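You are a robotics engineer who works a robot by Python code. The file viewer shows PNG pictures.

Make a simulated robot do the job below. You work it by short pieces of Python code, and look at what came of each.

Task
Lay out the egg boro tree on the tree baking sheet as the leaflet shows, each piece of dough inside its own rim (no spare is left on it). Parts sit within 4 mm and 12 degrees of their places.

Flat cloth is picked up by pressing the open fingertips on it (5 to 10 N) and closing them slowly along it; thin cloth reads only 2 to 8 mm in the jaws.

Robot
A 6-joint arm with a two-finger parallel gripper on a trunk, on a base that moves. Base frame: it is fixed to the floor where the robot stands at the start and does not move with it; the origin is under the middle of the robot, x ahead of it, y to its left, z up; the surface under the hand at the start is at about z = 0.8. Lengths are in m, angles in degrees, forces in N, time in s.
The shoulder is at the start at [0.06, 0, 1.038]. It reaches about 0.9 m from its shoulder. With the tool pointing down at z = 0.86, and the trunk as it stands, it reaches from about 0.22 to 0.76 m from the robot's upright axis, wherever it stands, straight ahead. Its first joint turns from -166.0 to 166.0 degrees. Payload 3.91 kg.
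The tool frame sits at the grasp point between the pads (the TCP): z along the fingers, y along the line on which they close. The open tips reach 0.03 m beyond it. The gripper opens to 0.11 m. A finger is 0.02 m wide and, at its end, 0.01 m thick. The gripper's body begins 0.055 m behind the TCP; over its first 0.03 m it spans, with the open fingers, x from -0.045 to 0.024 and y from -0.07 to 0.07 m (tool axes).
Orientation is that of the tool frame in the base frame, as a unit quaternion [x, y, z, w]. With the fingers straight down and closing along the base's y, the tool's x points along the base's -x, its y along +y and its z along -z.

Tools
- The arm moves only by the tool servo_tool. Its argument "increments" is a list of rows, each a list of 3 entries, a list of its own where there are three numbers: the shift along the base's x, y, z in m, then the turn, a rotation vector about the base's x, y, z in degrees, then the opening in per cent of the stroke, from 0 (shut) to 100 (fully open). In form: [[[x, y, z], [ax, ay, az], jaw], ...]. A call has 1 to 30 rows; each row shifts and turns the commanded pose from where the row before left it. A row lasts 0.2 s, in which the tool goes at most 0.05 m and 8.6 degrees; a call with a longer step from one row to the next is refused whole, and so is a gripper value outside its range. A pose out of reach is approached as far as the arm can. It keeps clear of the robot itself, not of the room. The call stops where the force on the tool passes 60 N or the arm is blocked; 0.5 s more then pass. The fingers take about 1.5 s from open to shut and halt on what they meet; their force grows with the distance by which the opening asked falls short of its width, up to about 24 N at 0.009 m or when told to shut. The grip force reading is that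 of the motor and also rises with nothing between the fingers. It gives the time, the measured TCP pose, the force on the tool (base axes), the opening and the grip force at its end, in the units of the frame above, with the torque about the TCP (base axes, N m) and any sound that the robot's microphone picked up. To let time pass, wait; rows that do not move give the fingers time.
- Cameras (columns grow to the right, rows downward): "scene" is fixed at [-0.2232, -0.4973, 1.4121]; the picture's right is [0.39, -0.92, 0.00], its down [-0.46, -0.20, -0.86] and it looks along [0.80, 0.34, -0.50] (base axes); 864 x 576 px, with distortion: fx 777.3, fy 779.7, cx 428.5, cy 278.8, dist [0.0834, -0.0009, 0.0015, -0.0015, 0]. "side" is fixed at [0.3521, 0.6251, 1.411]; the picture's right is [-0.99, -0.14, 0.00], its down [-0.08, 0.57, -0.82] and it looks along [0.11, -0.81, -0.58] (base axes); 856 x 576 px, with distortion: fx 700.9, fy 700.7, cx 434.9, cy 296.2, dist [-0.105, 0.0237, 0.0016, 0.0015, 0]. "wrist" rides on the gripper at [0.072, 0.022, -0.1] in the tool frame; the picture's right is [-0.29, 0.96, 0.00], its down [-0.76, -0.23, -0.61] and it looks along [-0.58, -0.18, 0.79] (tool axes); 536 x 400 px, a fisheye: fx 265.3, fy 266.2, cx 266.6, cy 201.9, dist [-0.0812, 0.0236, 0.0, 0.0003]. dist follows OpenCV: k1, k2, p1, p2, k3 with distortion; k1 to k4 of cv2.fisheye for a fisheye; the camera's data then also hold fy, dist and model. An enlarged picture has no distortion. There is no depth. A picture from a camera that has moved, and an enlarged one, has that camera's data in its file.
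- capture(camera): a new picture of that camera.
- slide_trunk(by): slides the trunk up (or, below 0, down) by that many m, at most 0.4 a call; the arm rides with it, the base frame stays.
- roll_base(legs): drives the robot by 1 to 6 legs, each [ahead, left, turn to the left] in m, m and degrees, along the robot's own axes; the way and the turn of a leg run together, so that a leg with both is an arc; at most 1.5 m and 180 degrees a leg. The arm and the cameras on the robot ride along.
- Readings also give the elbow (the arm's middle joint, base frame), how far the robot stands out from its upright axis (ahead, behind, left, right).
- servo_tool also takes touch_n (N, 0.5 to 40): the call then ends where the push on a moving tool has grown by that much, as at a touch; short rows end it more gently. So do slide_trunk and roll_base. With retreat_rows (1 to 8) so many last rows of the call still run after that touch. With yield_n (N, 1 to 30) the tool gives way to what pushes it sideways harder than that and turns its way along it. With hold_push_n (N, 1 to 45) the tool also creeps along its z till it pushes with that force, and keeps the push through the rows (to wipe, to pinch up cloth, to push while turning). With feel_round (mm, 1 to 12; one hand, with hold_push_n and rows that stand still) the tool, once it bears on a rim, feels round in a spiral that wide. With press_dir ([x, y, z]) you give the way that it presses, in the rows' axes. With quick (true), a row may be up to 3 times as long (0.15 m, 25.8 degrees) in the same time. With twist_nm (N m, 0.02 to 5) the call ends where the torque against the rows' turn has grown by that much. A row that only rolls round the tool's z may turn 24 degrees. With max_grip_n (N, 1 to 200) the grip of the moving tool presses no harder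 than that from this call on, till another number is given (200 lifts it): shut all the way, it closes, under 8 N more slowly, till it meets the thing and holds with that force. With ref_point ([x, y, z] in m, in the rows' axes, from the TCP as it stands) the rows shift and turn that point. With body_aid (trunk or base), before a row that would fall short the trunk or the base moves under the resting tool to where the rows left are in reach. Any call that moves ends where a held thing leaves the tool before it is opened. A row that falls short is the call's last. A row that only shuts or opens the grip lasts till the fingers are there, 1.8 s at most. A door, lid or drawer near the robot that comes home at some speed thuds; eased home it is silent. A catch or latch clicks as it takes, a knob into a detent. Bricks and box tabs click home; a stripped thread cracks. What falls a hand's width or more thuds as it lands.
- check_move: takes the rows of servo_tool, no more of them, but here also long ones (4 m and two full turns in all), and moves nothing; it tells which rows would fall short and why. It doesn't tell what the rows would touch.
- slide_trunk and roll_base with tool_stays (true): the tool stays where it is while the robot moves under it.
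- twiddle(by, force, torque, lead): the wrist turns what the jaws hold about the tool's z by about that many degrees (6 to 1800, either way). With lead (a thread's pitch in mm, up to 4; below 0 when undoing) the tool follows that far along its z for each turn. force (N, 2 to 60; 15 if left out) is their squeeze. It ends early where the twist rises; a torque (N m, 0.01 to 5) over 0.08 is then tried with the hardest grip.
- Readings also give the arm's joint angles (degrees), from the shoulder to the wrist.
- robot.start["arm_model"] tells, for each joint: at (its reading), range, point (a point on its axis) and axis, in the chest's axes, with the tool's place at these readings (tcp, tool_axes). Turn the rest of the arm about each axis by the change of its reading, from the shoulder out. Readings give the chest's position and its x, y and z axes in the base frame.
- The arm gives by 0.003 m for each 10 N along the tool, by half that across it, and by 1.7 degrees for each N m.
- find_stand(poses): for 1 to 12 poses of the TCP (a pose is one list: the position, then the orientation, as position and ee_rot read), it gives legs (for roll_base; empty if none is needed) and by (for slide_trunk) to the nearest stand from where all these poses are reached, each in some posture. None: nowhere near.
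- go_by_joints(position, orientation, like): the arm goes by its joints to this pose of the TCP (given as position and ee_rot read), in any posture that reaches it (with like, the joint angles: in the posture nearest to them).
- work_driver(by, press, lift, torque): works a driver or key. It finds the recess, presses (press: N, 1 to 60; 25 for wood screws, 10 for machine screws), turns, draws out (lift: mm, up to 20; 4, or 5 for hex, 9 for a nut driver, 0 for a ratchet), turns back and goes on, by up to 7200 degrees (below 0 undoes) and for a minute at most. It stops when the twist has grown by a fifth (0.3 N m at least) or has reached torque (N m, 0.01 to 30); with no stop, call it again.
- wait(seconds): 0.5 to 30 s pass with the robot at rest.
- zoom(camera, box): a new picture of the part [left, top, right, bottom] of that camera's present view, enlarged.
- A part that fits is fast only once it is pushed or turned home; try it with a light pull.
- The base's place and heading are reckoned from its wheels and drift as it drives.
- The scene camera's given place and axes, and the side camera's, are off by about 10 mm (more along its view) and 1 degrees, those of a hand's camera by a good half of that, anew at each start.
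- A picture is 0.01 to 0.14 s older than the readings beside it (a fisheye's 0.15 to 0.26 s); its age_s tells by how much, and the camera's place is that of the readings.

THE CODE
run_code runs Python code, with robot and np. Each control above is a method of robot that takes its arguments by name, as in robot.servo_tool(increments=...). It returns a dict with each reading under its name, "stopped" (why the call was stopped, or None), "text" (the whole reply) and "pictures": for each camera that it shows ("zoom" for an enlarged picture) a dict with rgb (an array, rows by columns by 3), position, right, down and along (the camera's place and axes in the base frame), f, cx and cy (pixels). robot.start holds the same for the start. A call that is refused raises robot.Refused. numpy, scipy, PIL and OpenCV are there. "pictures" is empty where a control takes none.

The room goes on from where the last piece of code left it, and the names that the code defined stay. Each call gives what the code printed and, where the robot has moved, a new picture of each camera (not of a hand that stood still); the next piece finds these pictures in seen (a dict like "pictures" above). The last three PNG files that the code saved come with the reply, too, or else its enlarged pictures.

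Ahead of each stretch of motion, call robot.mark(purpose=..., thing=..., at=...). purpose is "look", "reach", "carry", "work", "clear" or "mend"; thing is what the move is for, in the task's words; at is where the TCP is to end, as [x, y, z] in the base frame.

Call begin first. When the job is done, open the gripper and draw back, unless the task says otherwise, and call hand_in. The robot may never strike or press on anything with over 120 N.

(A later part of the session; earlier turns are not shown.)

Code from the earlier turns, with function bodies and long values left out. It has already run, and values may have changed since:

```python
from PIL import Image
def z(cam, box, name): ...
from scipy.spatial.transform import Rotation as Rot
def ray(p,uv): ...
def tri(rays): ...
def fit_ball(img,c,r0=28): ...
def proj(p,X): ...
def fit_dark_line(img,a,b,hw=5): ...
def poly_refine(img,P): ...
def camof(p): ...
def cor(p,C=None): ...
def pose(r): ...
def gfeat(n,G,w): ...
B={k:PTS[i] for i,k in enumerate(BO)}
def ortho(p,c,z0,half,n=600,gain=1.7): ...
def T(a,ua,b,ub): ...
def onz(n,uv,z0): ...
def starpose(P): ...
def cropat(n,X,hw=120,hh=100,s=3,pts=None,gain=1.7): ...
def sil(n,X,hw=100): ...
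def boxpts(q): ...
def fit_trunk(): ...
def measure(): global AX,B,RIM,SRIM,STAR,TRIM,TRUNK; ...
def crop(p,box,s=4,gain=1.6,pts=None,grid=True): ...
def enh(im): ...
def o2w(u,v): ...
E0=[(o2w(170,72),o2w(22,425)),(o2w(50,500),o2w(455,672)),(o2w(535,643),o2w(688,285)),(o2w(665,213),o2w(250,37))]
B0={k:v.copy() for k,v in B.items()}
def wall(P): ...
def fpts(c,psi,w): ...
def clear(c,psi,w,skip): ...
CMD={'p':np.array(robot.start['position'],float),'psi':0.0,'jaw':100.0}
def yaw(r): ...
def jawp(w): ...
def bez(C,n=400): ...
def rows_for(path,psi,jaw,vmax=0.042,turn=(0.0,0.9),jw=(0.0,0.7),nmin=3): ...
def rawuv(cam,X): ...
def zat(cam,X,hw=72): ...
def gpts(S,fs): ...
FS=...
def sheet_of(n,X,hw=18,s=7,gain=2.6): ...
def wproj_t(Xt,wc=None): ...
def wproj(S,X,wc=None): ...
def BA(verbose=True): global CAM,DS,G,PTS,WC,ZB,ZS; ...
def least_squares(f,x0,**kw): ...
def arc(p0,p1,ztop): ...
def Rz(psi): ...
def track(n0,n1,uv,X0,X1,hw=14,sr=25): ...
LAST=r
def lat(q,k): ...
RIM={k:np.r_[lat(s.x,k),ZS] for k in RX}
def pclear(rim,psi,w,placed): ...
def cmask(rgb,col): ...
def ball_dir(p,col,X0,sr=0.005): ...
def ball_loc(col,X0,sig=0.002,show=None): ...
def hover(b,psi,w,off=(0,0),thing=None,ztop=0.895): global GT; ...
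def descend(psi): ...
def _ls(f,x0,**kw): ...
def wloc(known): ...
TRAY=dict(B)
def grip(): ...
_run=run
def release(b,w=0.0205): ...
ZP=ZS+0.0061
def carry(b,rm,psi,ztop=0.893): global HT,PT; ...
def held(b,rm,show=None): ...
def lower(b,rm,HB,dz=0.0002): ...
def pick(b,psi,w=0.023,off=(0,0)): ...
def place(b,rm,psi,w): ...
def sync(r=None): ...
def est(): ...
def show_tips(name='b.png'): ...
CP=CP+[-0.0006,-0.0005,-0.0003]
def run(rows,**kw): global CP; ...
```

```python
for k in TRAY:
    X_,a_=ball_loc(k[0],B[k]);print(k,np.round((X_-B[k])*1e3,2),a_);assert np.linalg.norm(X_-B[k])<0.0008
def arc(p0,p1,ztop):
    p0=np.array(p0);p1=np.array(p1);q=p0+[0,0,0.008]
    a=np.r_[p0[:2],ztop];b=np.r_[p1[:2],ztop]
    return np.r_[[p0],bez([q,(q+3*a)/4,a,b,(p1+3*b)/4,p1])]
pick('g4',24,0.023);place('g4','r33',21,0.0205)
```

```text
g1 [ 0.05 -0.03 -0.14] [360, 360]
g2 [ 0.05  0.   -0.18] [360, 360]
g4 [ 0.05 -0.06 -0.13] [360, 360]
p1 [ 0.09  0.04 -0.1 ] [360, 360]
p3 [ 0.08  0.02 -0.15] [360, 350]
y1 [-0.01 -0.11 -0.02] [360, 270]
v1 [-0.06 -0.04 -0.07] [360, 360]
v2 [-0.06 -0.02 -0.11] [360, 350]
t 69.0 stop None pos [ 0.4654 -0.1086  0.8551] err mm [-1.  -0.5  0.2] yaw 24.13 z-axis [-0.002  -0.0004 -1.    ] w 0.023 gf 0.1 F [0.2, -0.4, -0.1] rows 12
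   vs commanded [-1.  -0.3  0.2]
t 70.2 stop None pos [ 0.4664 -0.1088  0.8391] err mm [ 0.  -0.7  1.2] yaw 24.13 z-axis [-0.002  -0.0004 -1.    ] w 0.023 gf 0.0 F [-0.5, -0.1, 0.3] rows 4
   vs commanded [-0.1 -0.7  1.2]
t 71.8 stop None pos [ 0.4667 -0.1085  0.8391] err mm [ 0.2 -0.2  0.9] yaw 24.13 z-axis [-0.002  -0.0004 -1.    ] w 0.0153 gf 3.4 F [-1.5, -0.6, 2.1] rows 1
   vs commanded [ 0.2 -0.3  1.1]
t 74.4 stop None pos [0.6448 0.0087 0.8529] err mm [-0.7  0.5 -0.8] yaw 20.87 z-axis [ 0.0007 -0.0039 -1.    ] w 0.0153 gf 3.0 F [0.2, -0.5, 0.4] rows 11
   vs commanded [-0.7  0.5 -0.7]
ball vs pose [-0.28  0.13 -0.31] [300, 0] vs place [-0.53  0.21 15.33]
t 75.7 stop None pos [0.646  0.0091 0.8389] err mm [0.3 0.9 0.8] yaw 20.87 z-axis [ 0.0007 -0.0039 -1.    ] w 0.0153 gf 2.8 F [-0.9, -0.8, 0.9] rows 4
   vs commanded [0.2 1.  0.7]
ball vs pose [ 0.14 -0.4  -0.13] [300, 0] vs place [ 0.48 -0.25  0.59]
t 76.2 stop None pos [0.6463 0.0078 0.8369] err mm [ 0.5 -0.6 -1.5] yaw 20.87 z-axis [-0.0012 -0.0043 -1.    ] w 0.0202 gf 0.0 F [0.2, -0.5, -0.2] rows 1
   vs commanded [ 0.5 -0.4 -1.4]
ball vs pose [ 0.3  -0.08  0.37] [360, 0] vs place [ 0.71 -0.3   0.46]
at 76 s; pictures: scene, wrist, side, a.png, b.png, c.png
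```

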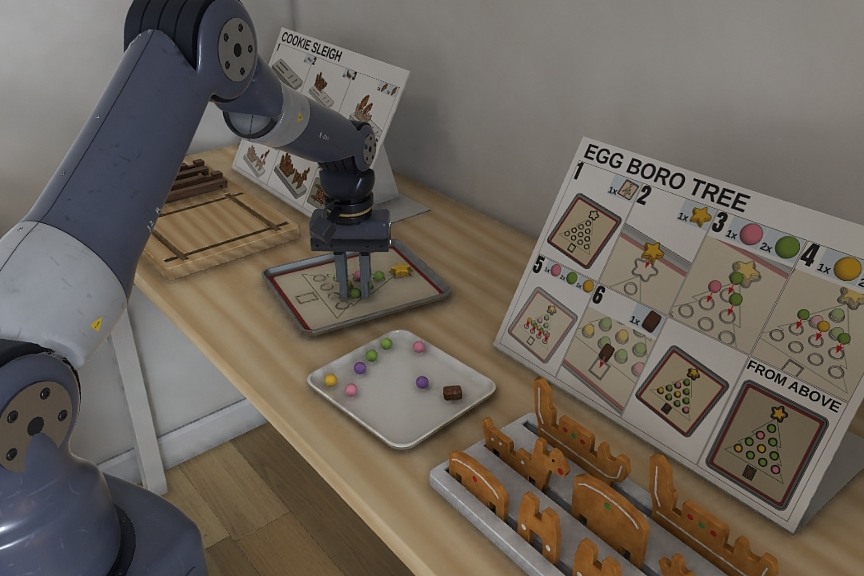

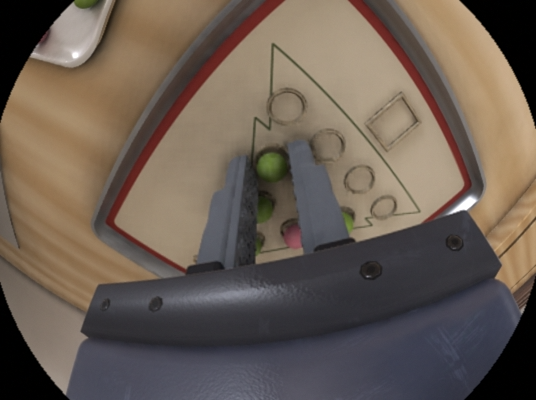

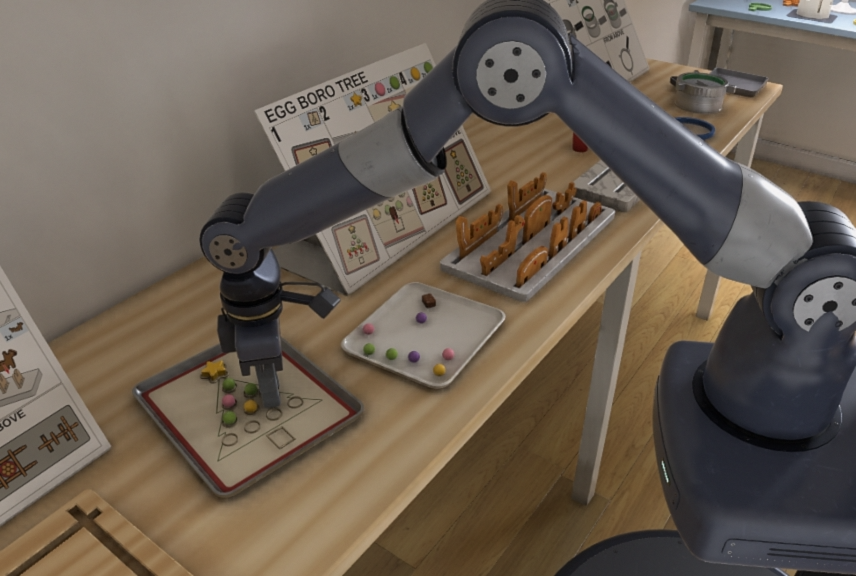

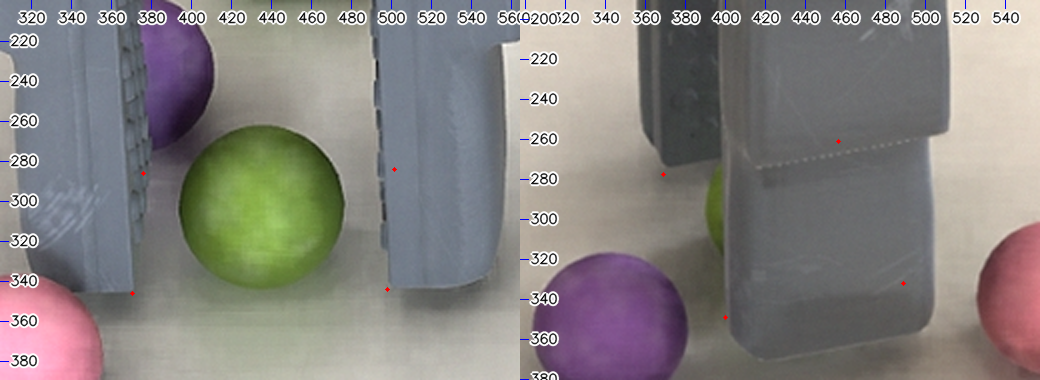

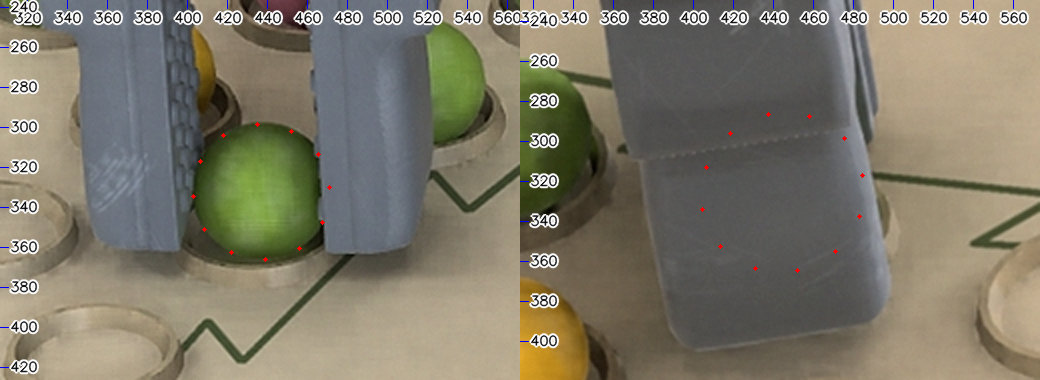

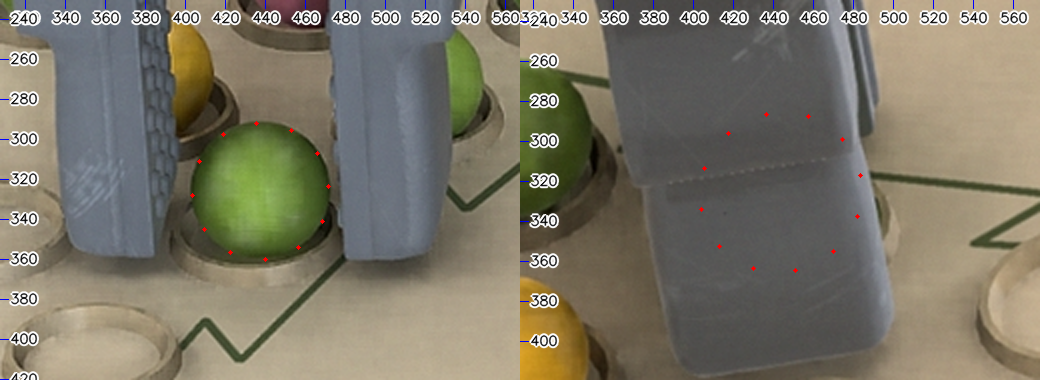

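```python
ks=list(B);A_=np.c_[np.array([B0[k][:2] for k in ks]),np.ones(len(ks))];M_=np.linalg.lstsq(A_,np.array([B[k][:2] for k in ks]),rcond=None)[0]
E0=[(np.r_[a,1]@M_,np.r_[b,1]@M_) for a,b in E0];B0={k:v.copy() for k,v in B.items()};TKP=boxpts(TRUNK)[:,:2]
print([np.degrees(np.arctan2(*(b-a)[::-1])) for a,b in E0])
gone=[k for k in B if k not in TRAY]
for b,rng in (('g1',range(60,76,2)),('g2',range(36,100,4)),('p3',range(-24,80,6)),('y1',range(-35,-10,4))):
    gone.append(b);out=[]
    for p in rng:
        for dx in (-0.003,-0.002,-0.001,0,0.001,0.002):
            for dy in (-0.0005,0,0.0005):
                c=clear(B[b]+Rot.from_euler('z',p,degrees=True).apply([dx,dy,0]),p,0.0202,gone);out.append((min(c)-abs(dx)*100-abs(dy)*300,p,dx,dy,float(c[0]),float(c[1])))
    for o in sorted(out)[::-1][:4]: print(b,o[1:])
PLACED={'r11':'g','r21':'p','r22':'g','r31':'g','r32':'y','r33':'g'}
def audit():
    for k,c in PLACED.items():
        X0=np.r_[RIM[k][:2],ZP];X_,a_=ball_loc(c,X0);print(k,c,np.round((X_-X0)*1e3,2),a_)
audit();Image.fromarray(np.zeros((8,8,3),np.uint8)).save('a.png')
```

```text
[np.float64(157.07949943059546), np.float64(-113.15027261529211), np.float64(-23.31491148935454), np.float64(66.8785909028524)]
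g1 (68, -0.003, 0, 3.7, 3.7)
g1 (68, -0.003, -0.0005, 3.7, 4.2)
g1 (66, -0.003, -0.0005, 3.7, 4.0)
g1 (66, -0.003, 0, 3.7, 3.5)
g2 (84, -0.001, -0.0005, 3.1, 2.5)
g2 (88, -0.002, -0.0005, 2.9, 2.5)
g2 (88, -0.003, -0.0005, 3.8, 2.5)
g2 (84, 0, -0.0005, 2.2, 2.4)
p3 (-12, 0, -0.0005, 10.3, 6.2)
p3 (-12, 0.001, -0.0005, 11.3, 6.2)
p3 (-12, -0.001, -0.0005, 9.3, 6.2)
p3 (-18, 0, -0.0005, 12.2, 6.1)
y1 (-23, 0, -0.0005, 2.0, 25.1)
y1 (-23, 0.001, -0.0005, 2.0, 24.1)
y1 (-23, -0.001, -0.0005, 2.0, 26.1)
y1 (-23, 0.002, -0.0005, 2.0, 23.1)
r11 g [ 0.41  0.01 -0.08] [360, 350]
r21 p [ 0.74  0.29 -0.23] [200, 360]
r22 g [-0.41 -0.21 -0.18] [110, 360]
r31 g [-0.05 -0.63 -0.03] [90, 350]
r32 y [ 0.34  0.98 -0.03] [130, 360]
r33 g [ 0.59 -0.38  0.54] [360, 0]
at 76 s; pictures: a.png
```

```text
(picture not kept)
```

```python
r=hover('g1',67,0.0205,(-0.0025,0))
def look_pose(name='a.png'):
    S=est();a=zat('scene',S[0]+[0,0,0.022],76);b=zat('side',S[0]+[0,0,0.025],80);X=gpts(S,FS)
    Image.fromarray(np.vstack([sheet_of(a,X[:4],gain=1.8),sheet_of(a,X[4:8]),sheet_of(b,X[:4],gain=1.8)])).save(name)
    return S,a,b
LP=look_pose();show_tips('b.png')
```

```text
t 78.9 stop None pos [ 0.5411 -0.0967  0.8553] err mm [-1.3 -0.2  0.4] yaw 67.0 z-axis [ 0.0006  0.0028 -1.    ] w 0.0202 gf 0.2 F [0.4, -0.3, 0.0] rows 11
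   vs commanded [-1.3 -0.2  0.3]
at 79 s; pictures: scene, wrist, side, a.png, b.png
```

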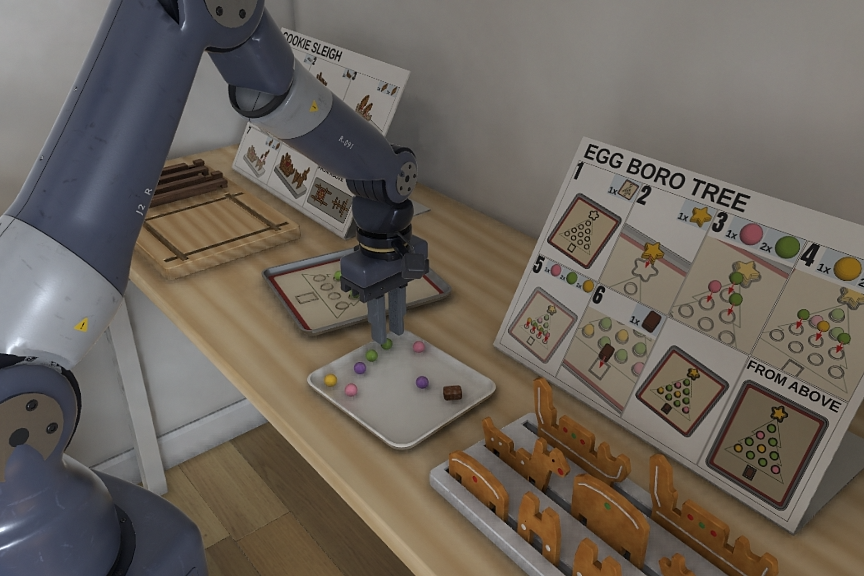

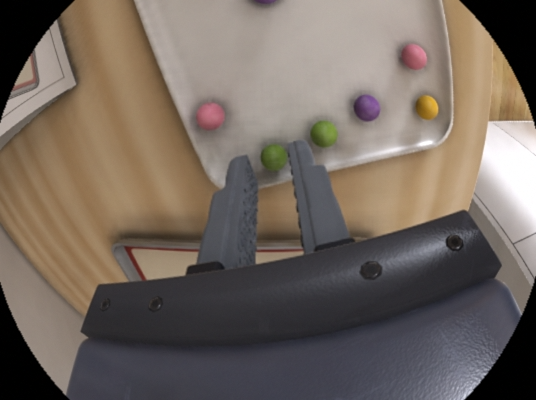

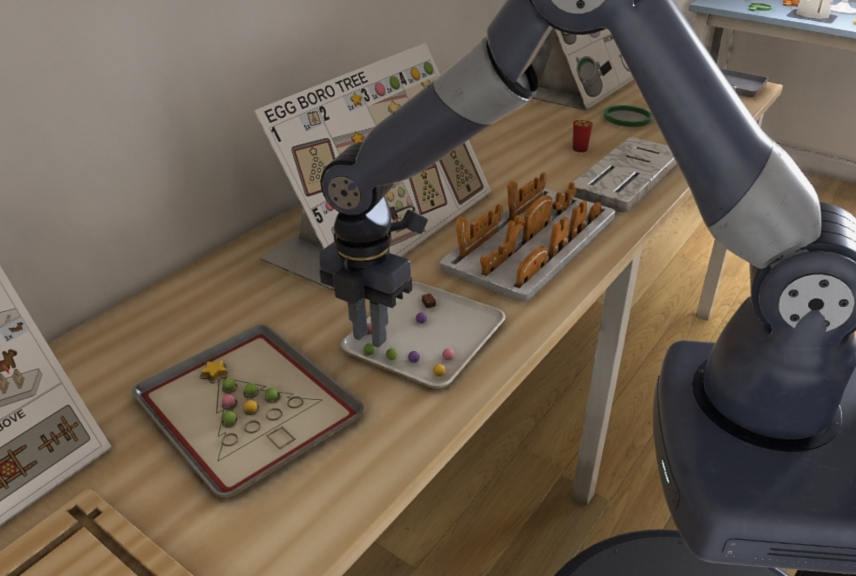

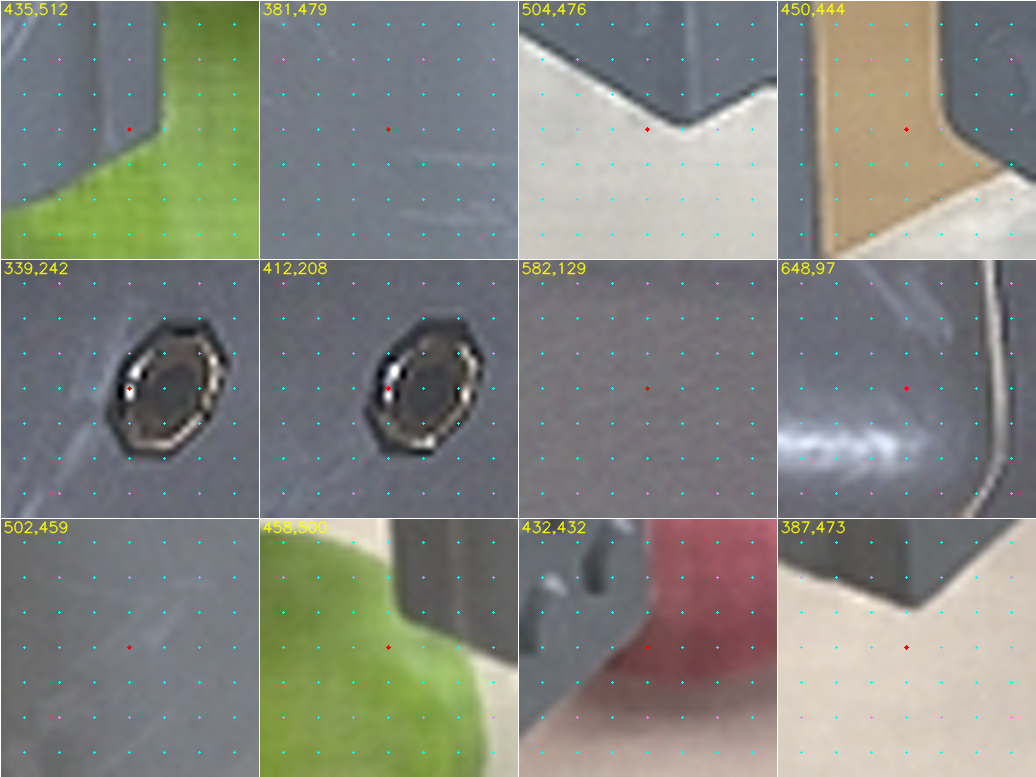

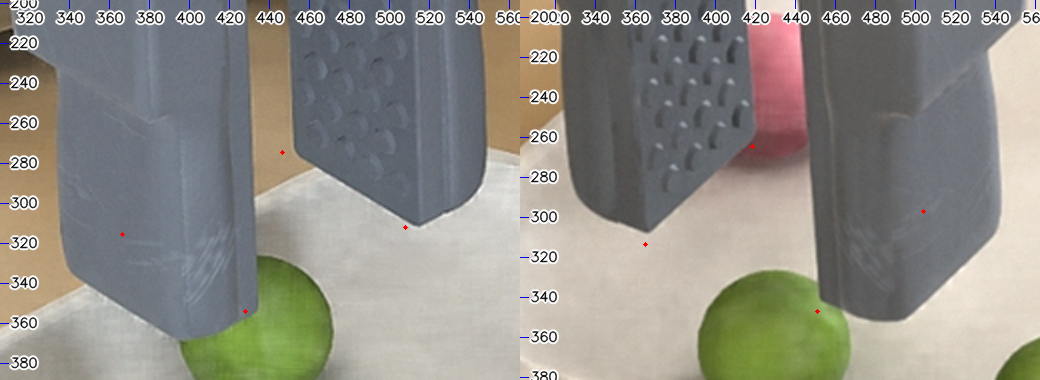

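```python
def solve_off(LP,da,db):
    S,a,b=LP;X=S[0]+S[1]@[0,0,0.03]
    Y,e=tri([ray(cor(a),proj(cor(a),X)[0]+da),ray(cor(b),proj(cor(b),X)[0]+db)]);print('true - est',np.round((Y-X)*1e3,2),round(e[0]*1e3,2));return Y-X
BIAS=solve_off(LP,(5.3,0.2),(1.2,-4.8))
GT=GT-BIAS
r=descend(67);show_tips('a.png');assert not r['stopped']
r=grip();X_,a_=ball_loc('g',B['g1'],show='b.png');print((X_-B['g1'])*1e3,a_)
```

```text
true - est [-0.04 -1.44  0.37] 0.03
t 80.2 stop None pos [ 0.5422 -0.0947  0.8368] err mm [-0.3  0.4 -0.7] yaw 67.0 z-axis [ 0.0006  0.0028 -1.    ] w 0.0202 gf 0.1 F [-1.3, 0.7, 0.2] rows 4
   vs commanded [-0.4  0.4 -0.7]
t 81.7 stop None pos [ 0.5422 -0.0946  0.8371] err mm [-0.3  0.4 -0.2] yaw 67.0 z-axis [-0.0039  0.0022 -1.    ] w 0.0149 gf 4.7 F [-0.2, 0.6, 1.7] rows 1
   vs commanded [-0.3  0.4 -0.3]
[ 0.0482  0.2724 -0.1575] [180, 200]
at 82 s; pictures: scene, wrist, side, a.png, b.png
```

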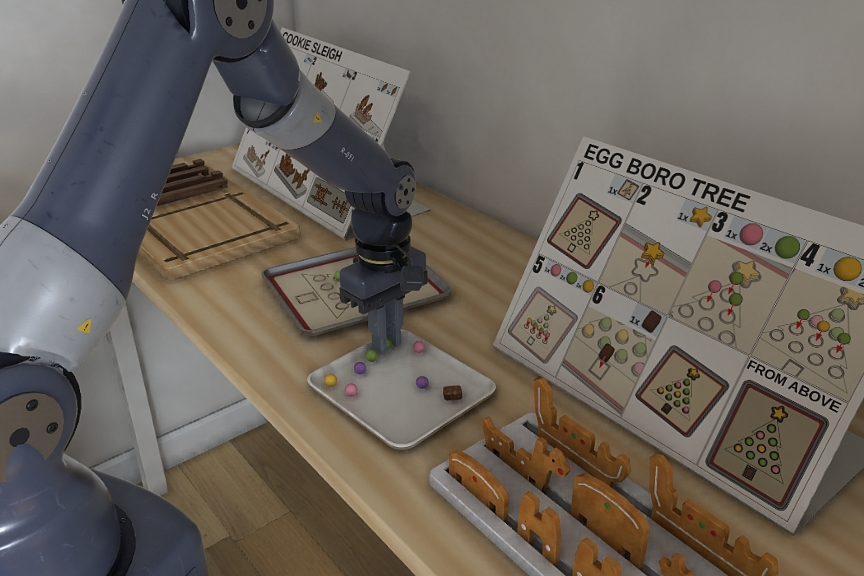

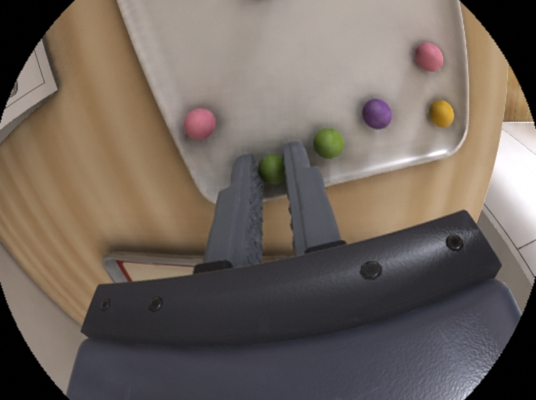

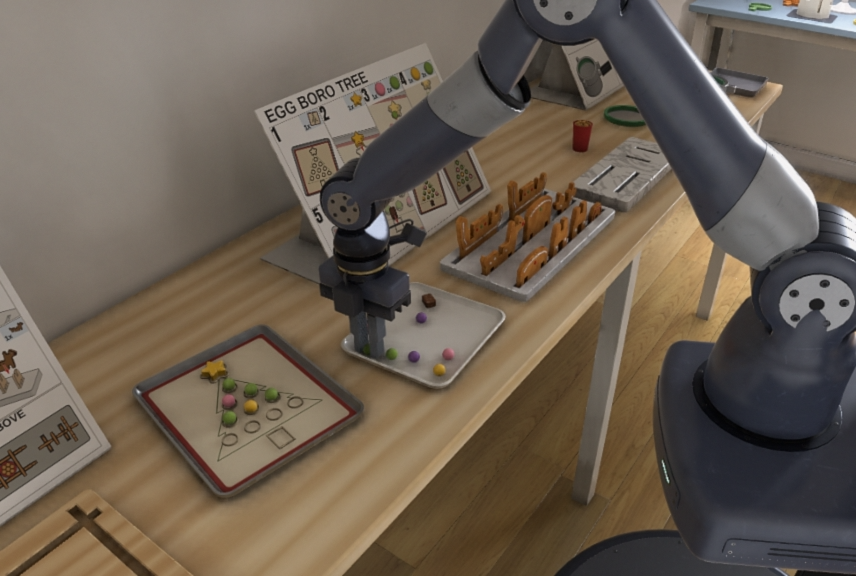

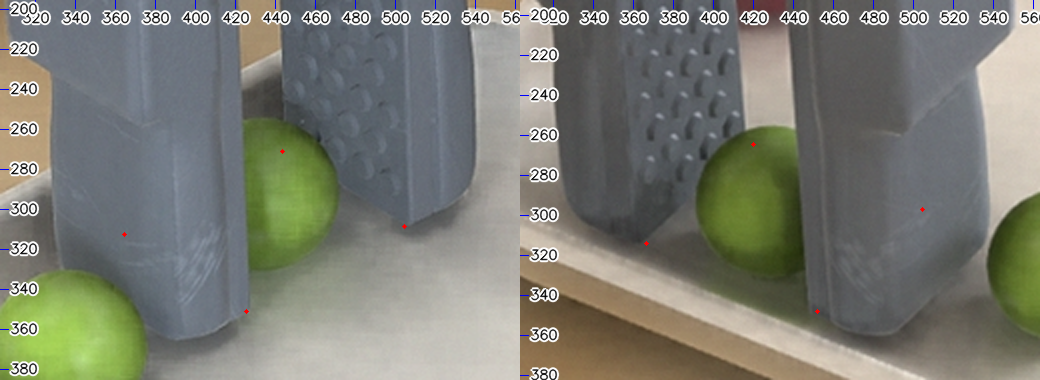

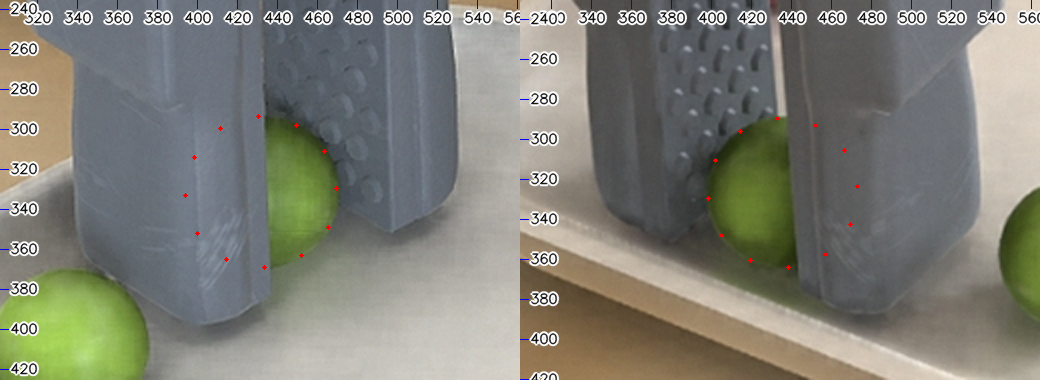

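```python
place('g1','r42',80,0.0202);PLACED['r42']='g'
```

```text
t 84.6 stop None pos [0.6551 0.0614 0.8513] err mm [ 1.5  0.9 -1.4] yaw 80.02 z-axis [ 0.  0. -1.] w 0.0149 gf 4.6 F [-0.2, 1.3, 0.2] rows 10
   vs commanded [ 1.4  1.  -1.4]
ball vs pose [ 0.49  0.42 -0.14] [140, 200] vs place [ 1.02  0.72 15.42]
t 85.8 stop None pos [0.6525 0.0598 0.8369] err mm [-0.8 -0.4 -0.1] yaw 80.02 z-axis [ 0.  0. -1.] w 0.0149 gf 5.2 F [-0.6, -0.7, 0.2] rows 4
   vs commanded [-0.6 -0.3 -0.2]
ball vs pose [ 1.02 -0.19 -0.27] [140, 200] vs place [ 0.32 -0.67  0.12]
t 86.5 stop None pos [0.6547 0.0611 0.8358] err mm [ 1.7  1.1 -1.3] yaw 80.02 z-axis [-0.0015 -0.0013 -1.    ] w 0.0199 gf 0.0 F [-0.4, -0.4, 0.8] rows 1
   vs commanded [ 1.6  1.1 -1.3]
ball vs pose [ 1.09 -0.43 -0.33] [180, 220] vs place [ 1.04 -0.52 -0.33]
at 86 s; pictures: scene, wrist, side, b.png, c.png
```

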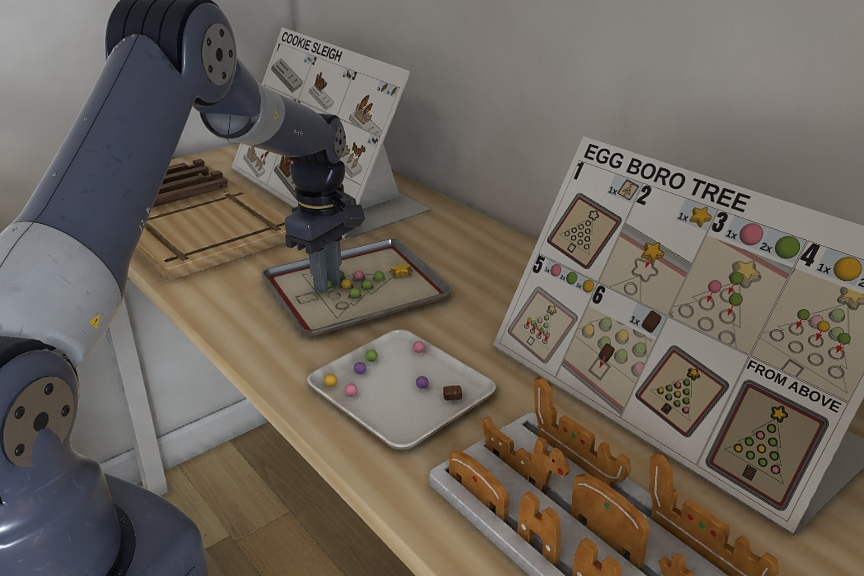

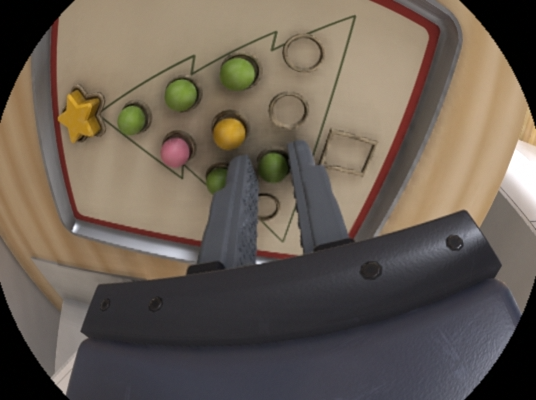

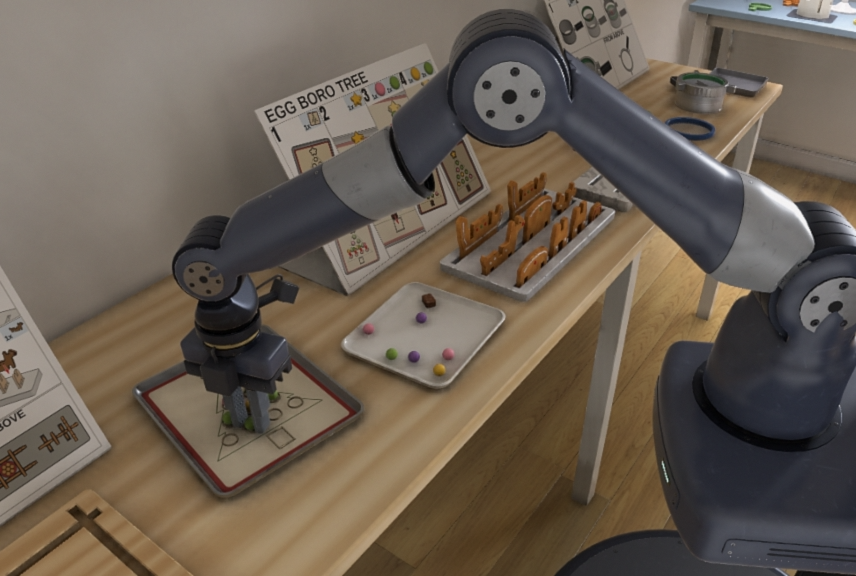

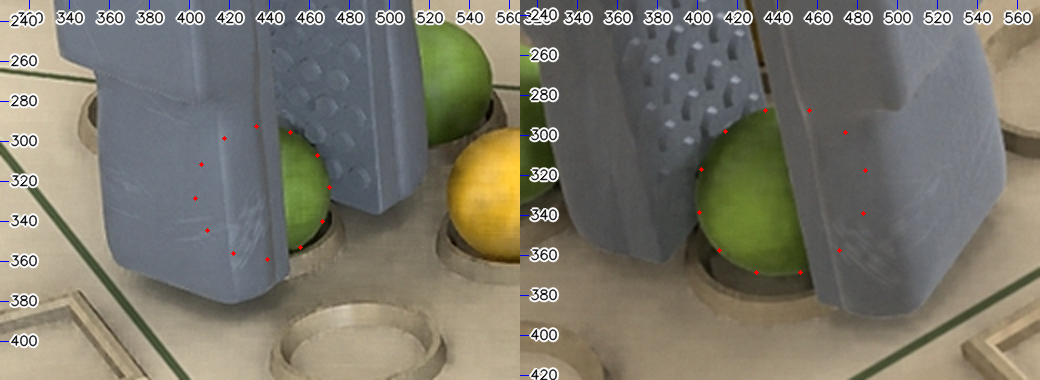

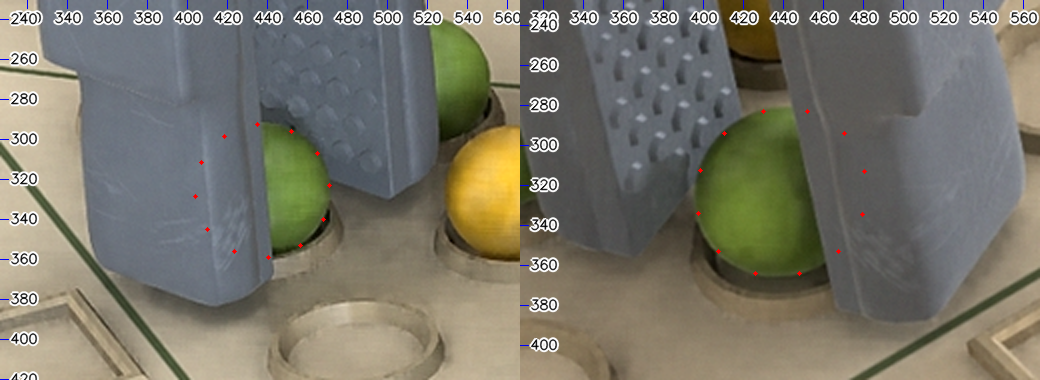

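```python
for k in TRAY:
    X_,a_=ball_loc(k[0],B[k]);print(k,np.round((X_-B[k])*1e3,2),a_);assert np.linalg.norm(X_-B[k])<0.0008
r=hover('g2',84,0.0202,(-0.001,-0.0004))
LP=look_pose()
```

```text
g2 [ 0.05 -0.   -0.18] [360, 360]
p1 [ 0.08  0.03 -0.09] [360, 360]
p3 [ 0.1   0.02 -0.15] [360, 350]
y1 [ 0.01 -0.1  -0.04] [360, 290]
v1 [-0.05 -0.07 -0.09] [360, 350]
v2 [-0.07 -0.03 -0.11] [360, 350]
t 88.8 stop None pos [ 0.5109 -0.0896  0.8548] err mm [-0.7 -0.5 -0.1] yaw 84.16 z-axis [-0.0013  0.0015 -1.    ] w 0.0199 gf 0.0 F [0.5, 1.1, 0.0] rows 10
   vs commanded [-0.5 -0.4 -0.2]
at 89 s; pictures: scene, wrist, side, a.png
```

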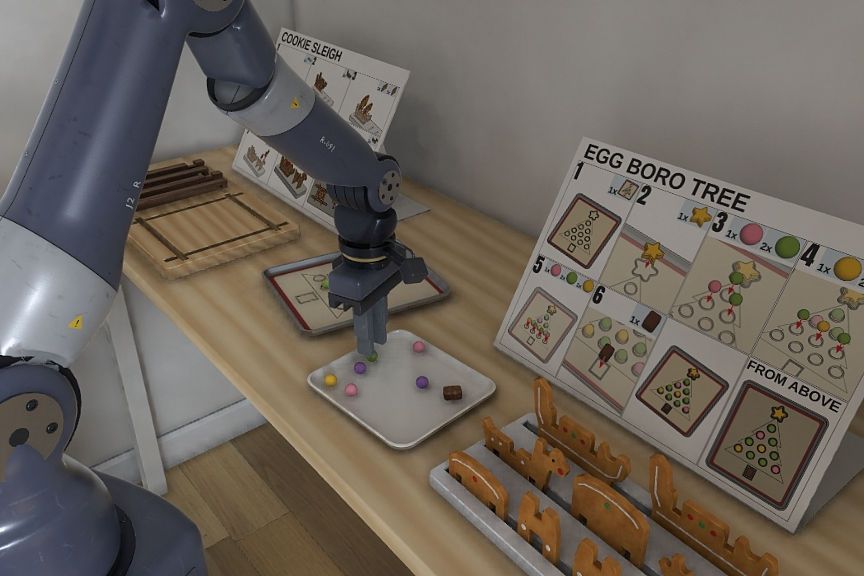

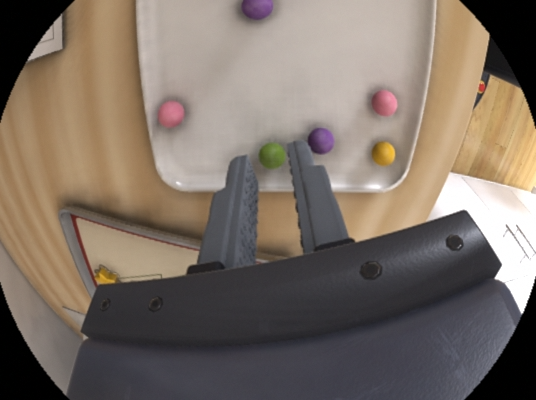

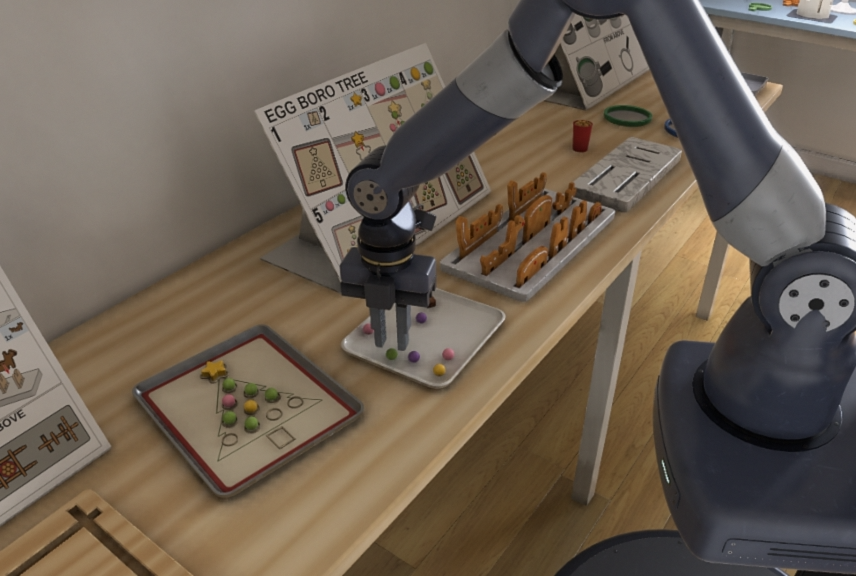

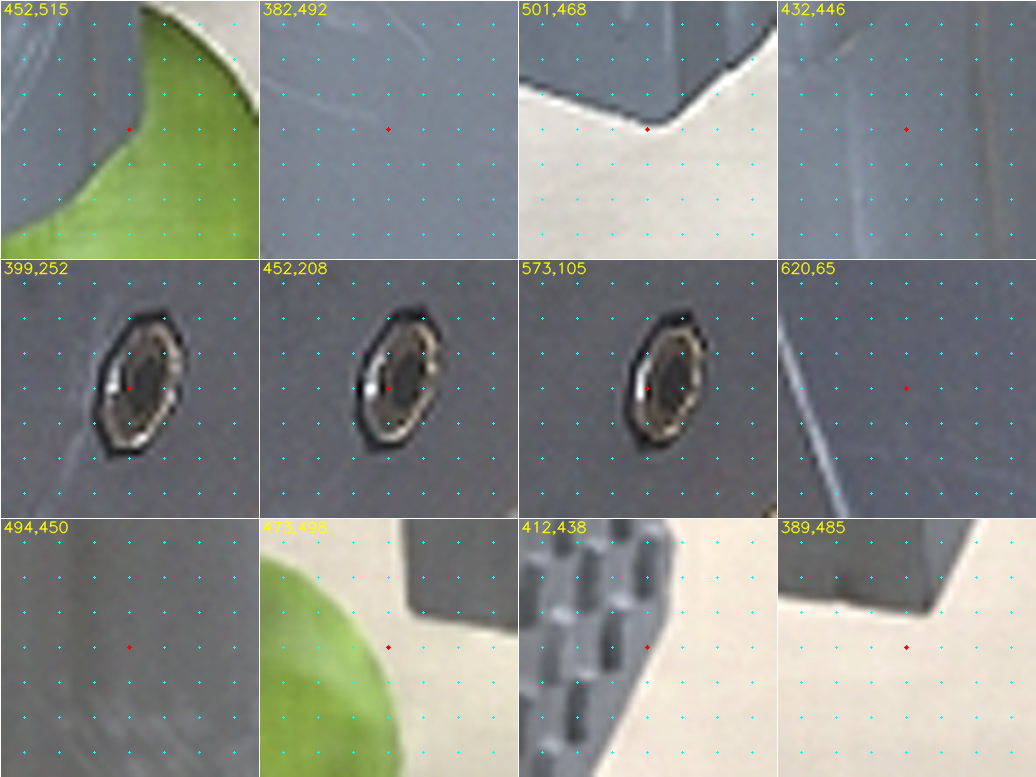

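```python
BIAS=solve_off(LP,(2.3,-0.5),(3.1,-4.7))
GT=GT-0.65*BIAS
r=descend(84);show_tips('a.png');assert not r['stopped']
r=grip();assert 0.0145<r['gripper_width']<0.0165
X_,a_=ball_loc('g',B['g2']);print((X_-B['g2'])*1e3,a_)
def lower(b,rm,HB,dz=0.0001):
    sync()
    delta=0.5*(np.r_[RIM[rm][:2],ZP]-HB)+0.5*(PT-CP)+[-0.0003,0,dz]
    tgt=CMD['p']+delta
    assert np.linalg.norm(tgt-PT)<0.003,(tgt,PT)
    r=run(rows_for(bez([CMD['p'],tgt+[0,0,0.013],tgt+[0,0,0.009],tgt]),CMD['psi'],0.0,vmax=0.007),touch_n=3)
    return held(b,rm,'b.png')
place('g2','r43',81,0.0202);PLACED['r43']='g'
```

```text
true - est [-0.63 -0.95  0.8 ] 0.0
t 90.1 stop None pos [ 0.511  -0.0894  0.8371] err mm [-1.  -0.9 -0.3] yaw 83.51 z-axis [-0.0013  0.0015 -1.    ] w 0.0199 gf 0.1 F [-0.4, -0.3, -0.1] rows 4
   vs commanded [-1.  -1.  -0.3]
t 90.9 stop None pos [ 0.5118 -0.0894  0.838 ] err mm [ 0.  -0.7  0.7] yaw 83.51 z-axis [-0.0028  0.0002 -1.    ] w 0.015 gf 4.8 F [0.6, -0.2, -0.8] rows 1
   vs commanded [-0.1 -0.8  0.6]
[1.2078 0.3899 0.1757] [120, 260]
t 93.2 stop None pos [0.6348 0.0373 0.8534] err mm [0.6 0.8 0.5] yaw 81.24 z-axis [-0.0046 -0.0039 -1.    ] w 0.015 gf 5.5 F [-0.1, -0.2, -0.6] rows 10
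   vs commanded [0.6 0.7 0.5]
ball vs pose [ 0.51  0.27 -0.42] [140, 210] vs place [ 0.61  0.49 15.7 ]
t 94.4 stop None pos [0.6326 0.0374 0.8376] err mm [-1.1  1.   0.4] yaw 81.24 z-axis [-0.0017 -0.0041 -1.    ] w 0.015 gf 5.0 F [-0.1, 0.3, 0.7] rows 4
   vs commanded [-1.   1.   0.4]
ball vs pose [ 0.61  0.23 -0.48] [140, 210] vs place [-0.34  0.32 -0.09]
t 94.8 stop None pos [0.6325 0.0375 0.8378] err mm [-0.9  0.9  0.5] yaw 81.24 z-axis [-0.0046 -0.0039 -1.    ] w 0.0199 gf 0.0 F [0.2, 0.9, -0.9] rows 1
   vs commanded [-1.   1.   0.6]
ball vs pose [ 0.7   0.14 -0.67] [180, 240] vs place [-0.43  0.34 -0.17]
at 95 s; pictures: scene, wrist, side, a.png, b.png, c.png
```

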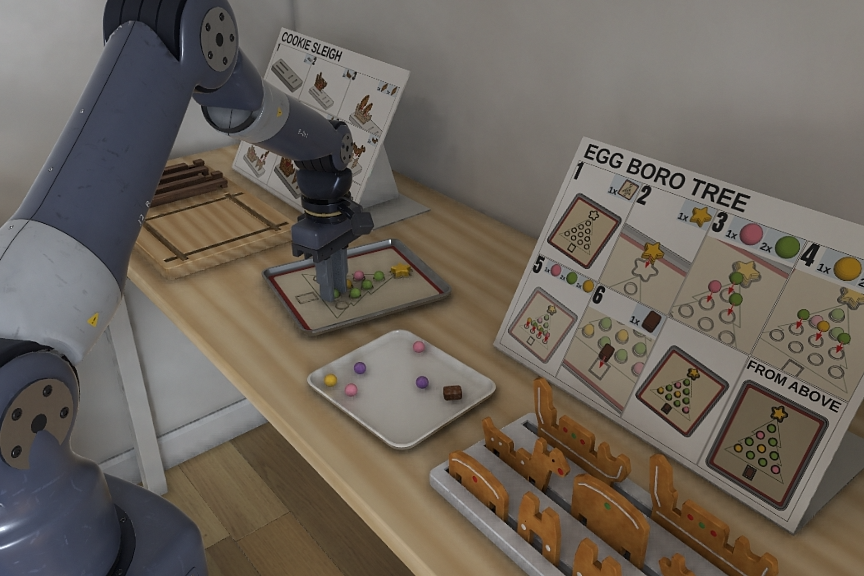

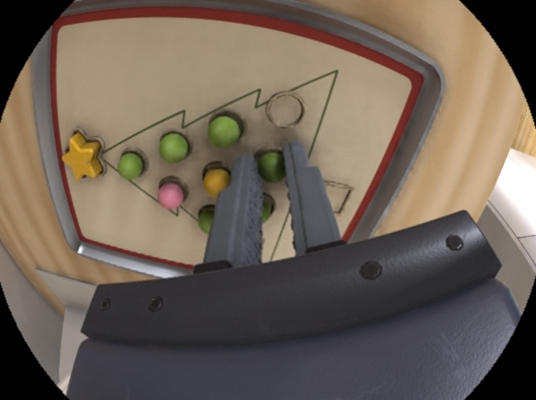

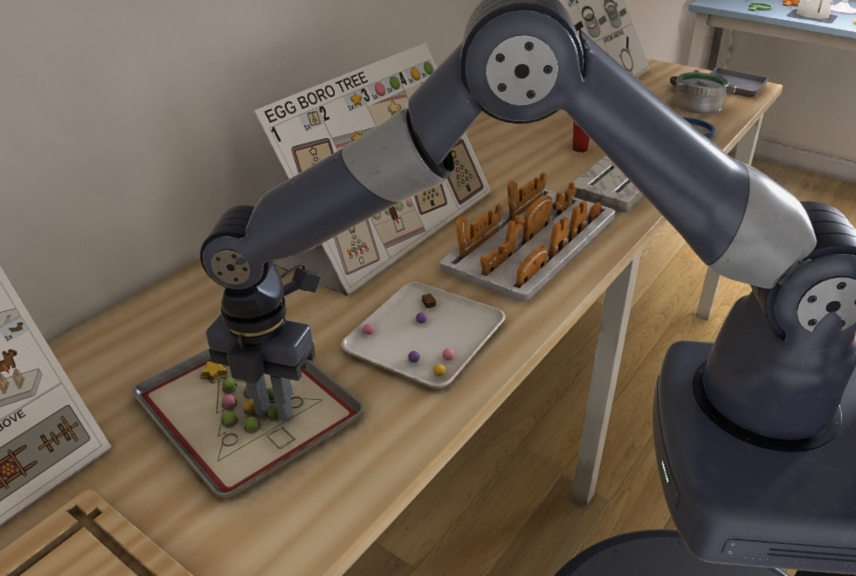

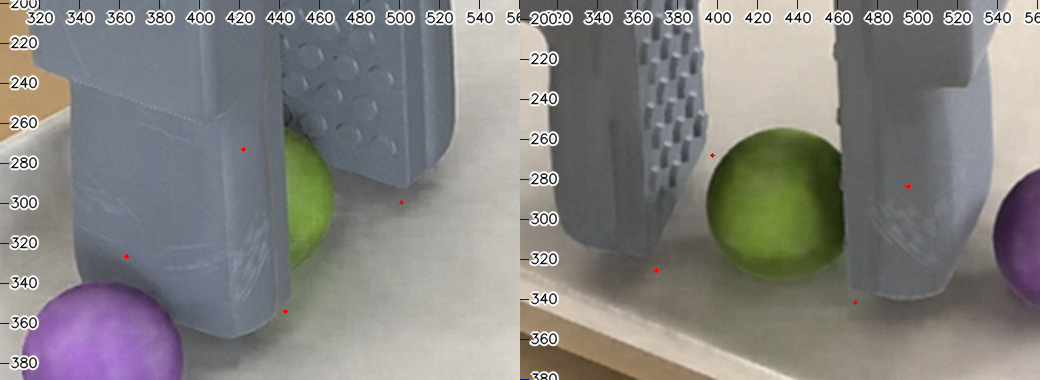

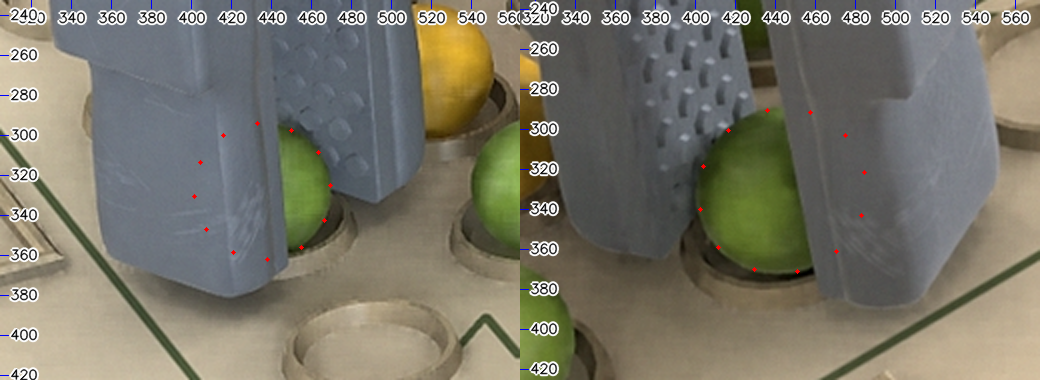

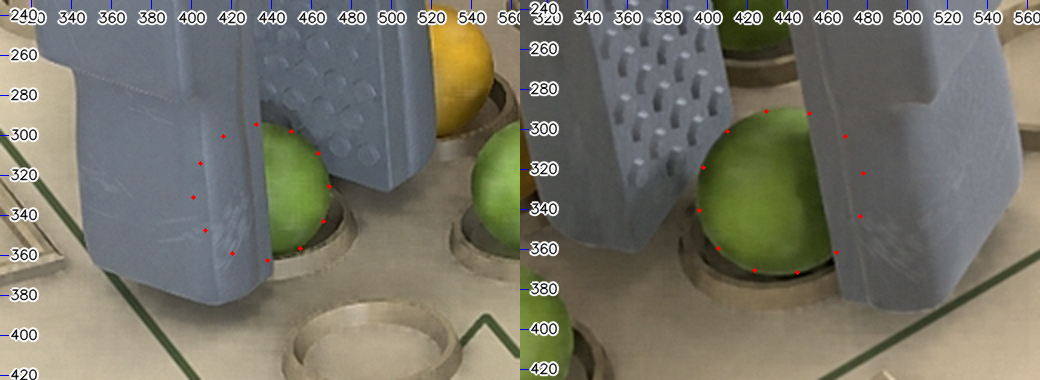

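```python
for k in TRAY:
    X_,a_=ball_loc(k[0],B[k]);print(k,np.round((X_-B[k])*1e3,2),a_);assert np.linalg.norm(X_-B[k])<0.0008
gone=[k for k in B if k not in TRAY];print([(p,clear(B['p3'],p,0.023,gone+['p3'])) for p in (-10,-5,0,10)])
pick('p3',-4,0.023);place('p3','r44',19,0.0202);PLACED['r44']='p'
```

```text
p1 [ 0.09  0.03 -0.1 ] [360, 360]
p3 [ 0.1   0.02 -0.15] [360, 350]
y1 [ 0.   -0.11 -0.03] [360, 290]
v1 [-0.02 -0.06 -0.1 ] [360, 360]
v2 [-0.07 -0.03 -0.1 ] [360, 350]
[(-10, (np.float64(9.2), np.float64(4.3))), (-5, (np.float64(7.6), np.float64(4.0))), (0, (np.float64(6.1), np.float64(3.5))), (10, (np.float64(3.6), np.float64(2.2)))]
t 99.5 stop None pos [ 0.4357 -0.0979  0.8567] err mm [-0.8 -0.4  1.8] yaw -4.01 z-axis [-0.0021 -0.0019 -1.    ] w 0.023 gf 0.1 F [0.4, -0.2, -0.9] rows 21
   vs commanded [-0.9 -0.2  1.9]
t 100.8 stop None pos [ 0.4372 -0.0967  0.8374] err mm [ 0.7  0.8 -0.5] yaw -4.01 z-axis [-0.0021 -0.0019 -1.    ] w 0.023 gf 0.0 F [-0.1, 0.1, 0.7] rows 4
   vs commanded [ 0.6  0.8 -0.3]
t 102.2 stop None pos [ 0.4373 -0.097   0.8375] err mm [ 0.6  0.3 -0.1] yaw -4.01 z-axis [-0.0041 -0.0019 -1.    ] w 0.0151 gf 5.4 F [0.0, 0.3, -1.0] rows 1
   vs commanded [ 0.7  0.4 -0.2]
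t 104.7 stop None pos [0.6158 0.0123 0.8524] err mm [ 0.8 -0.8 -0.6] yaw 19.11 z-axis [-0.0043  0.0013 -1.    ] w 0.0151 gf 4.9 F [0.2, 0.2, -0.2] rows 11
   vs commanded [ 0.9 -0.8 -0.6]
ball vs pose [ 0.86 -0.81  0.55] [290, 0] vs place [ 0.97 -1.09 16.37]
t 105.8 stop None pos [0.6145 0.0127 0.8375] err mm [ 0.2 -0.8  0.7] yaw 19.11 z-axis [ 0.002   0.0003 -1.    ] w 0.0151 gf 4.8 F [0.9, 0.2, 3.1] rows 4
   vs commanded [ 0.3 -0.9  0.6]
ball vs pose [0.01 0.11 0.11] [280, 0] vs place [-0.62  0.28  0.22]
t 106.4 stop None pos [0.614  0.0127 0.8371] err mm [-0.3 -0.7  0.1] yaw 19.11 z-axis [ 0.  0. -1.] w 0.0201 gf 0.1 F [-0.5, 0.3, 1.7] rows 1
   vs commanded [-0.3 -0.8  0.2]
ball vs pose [0.08 0.1  0.2 ] [360, 0] vs place [-0.75  0.19  0.22]
at 106 s; pictures: scene, wrist, side, a.png, b.png, c.png
```

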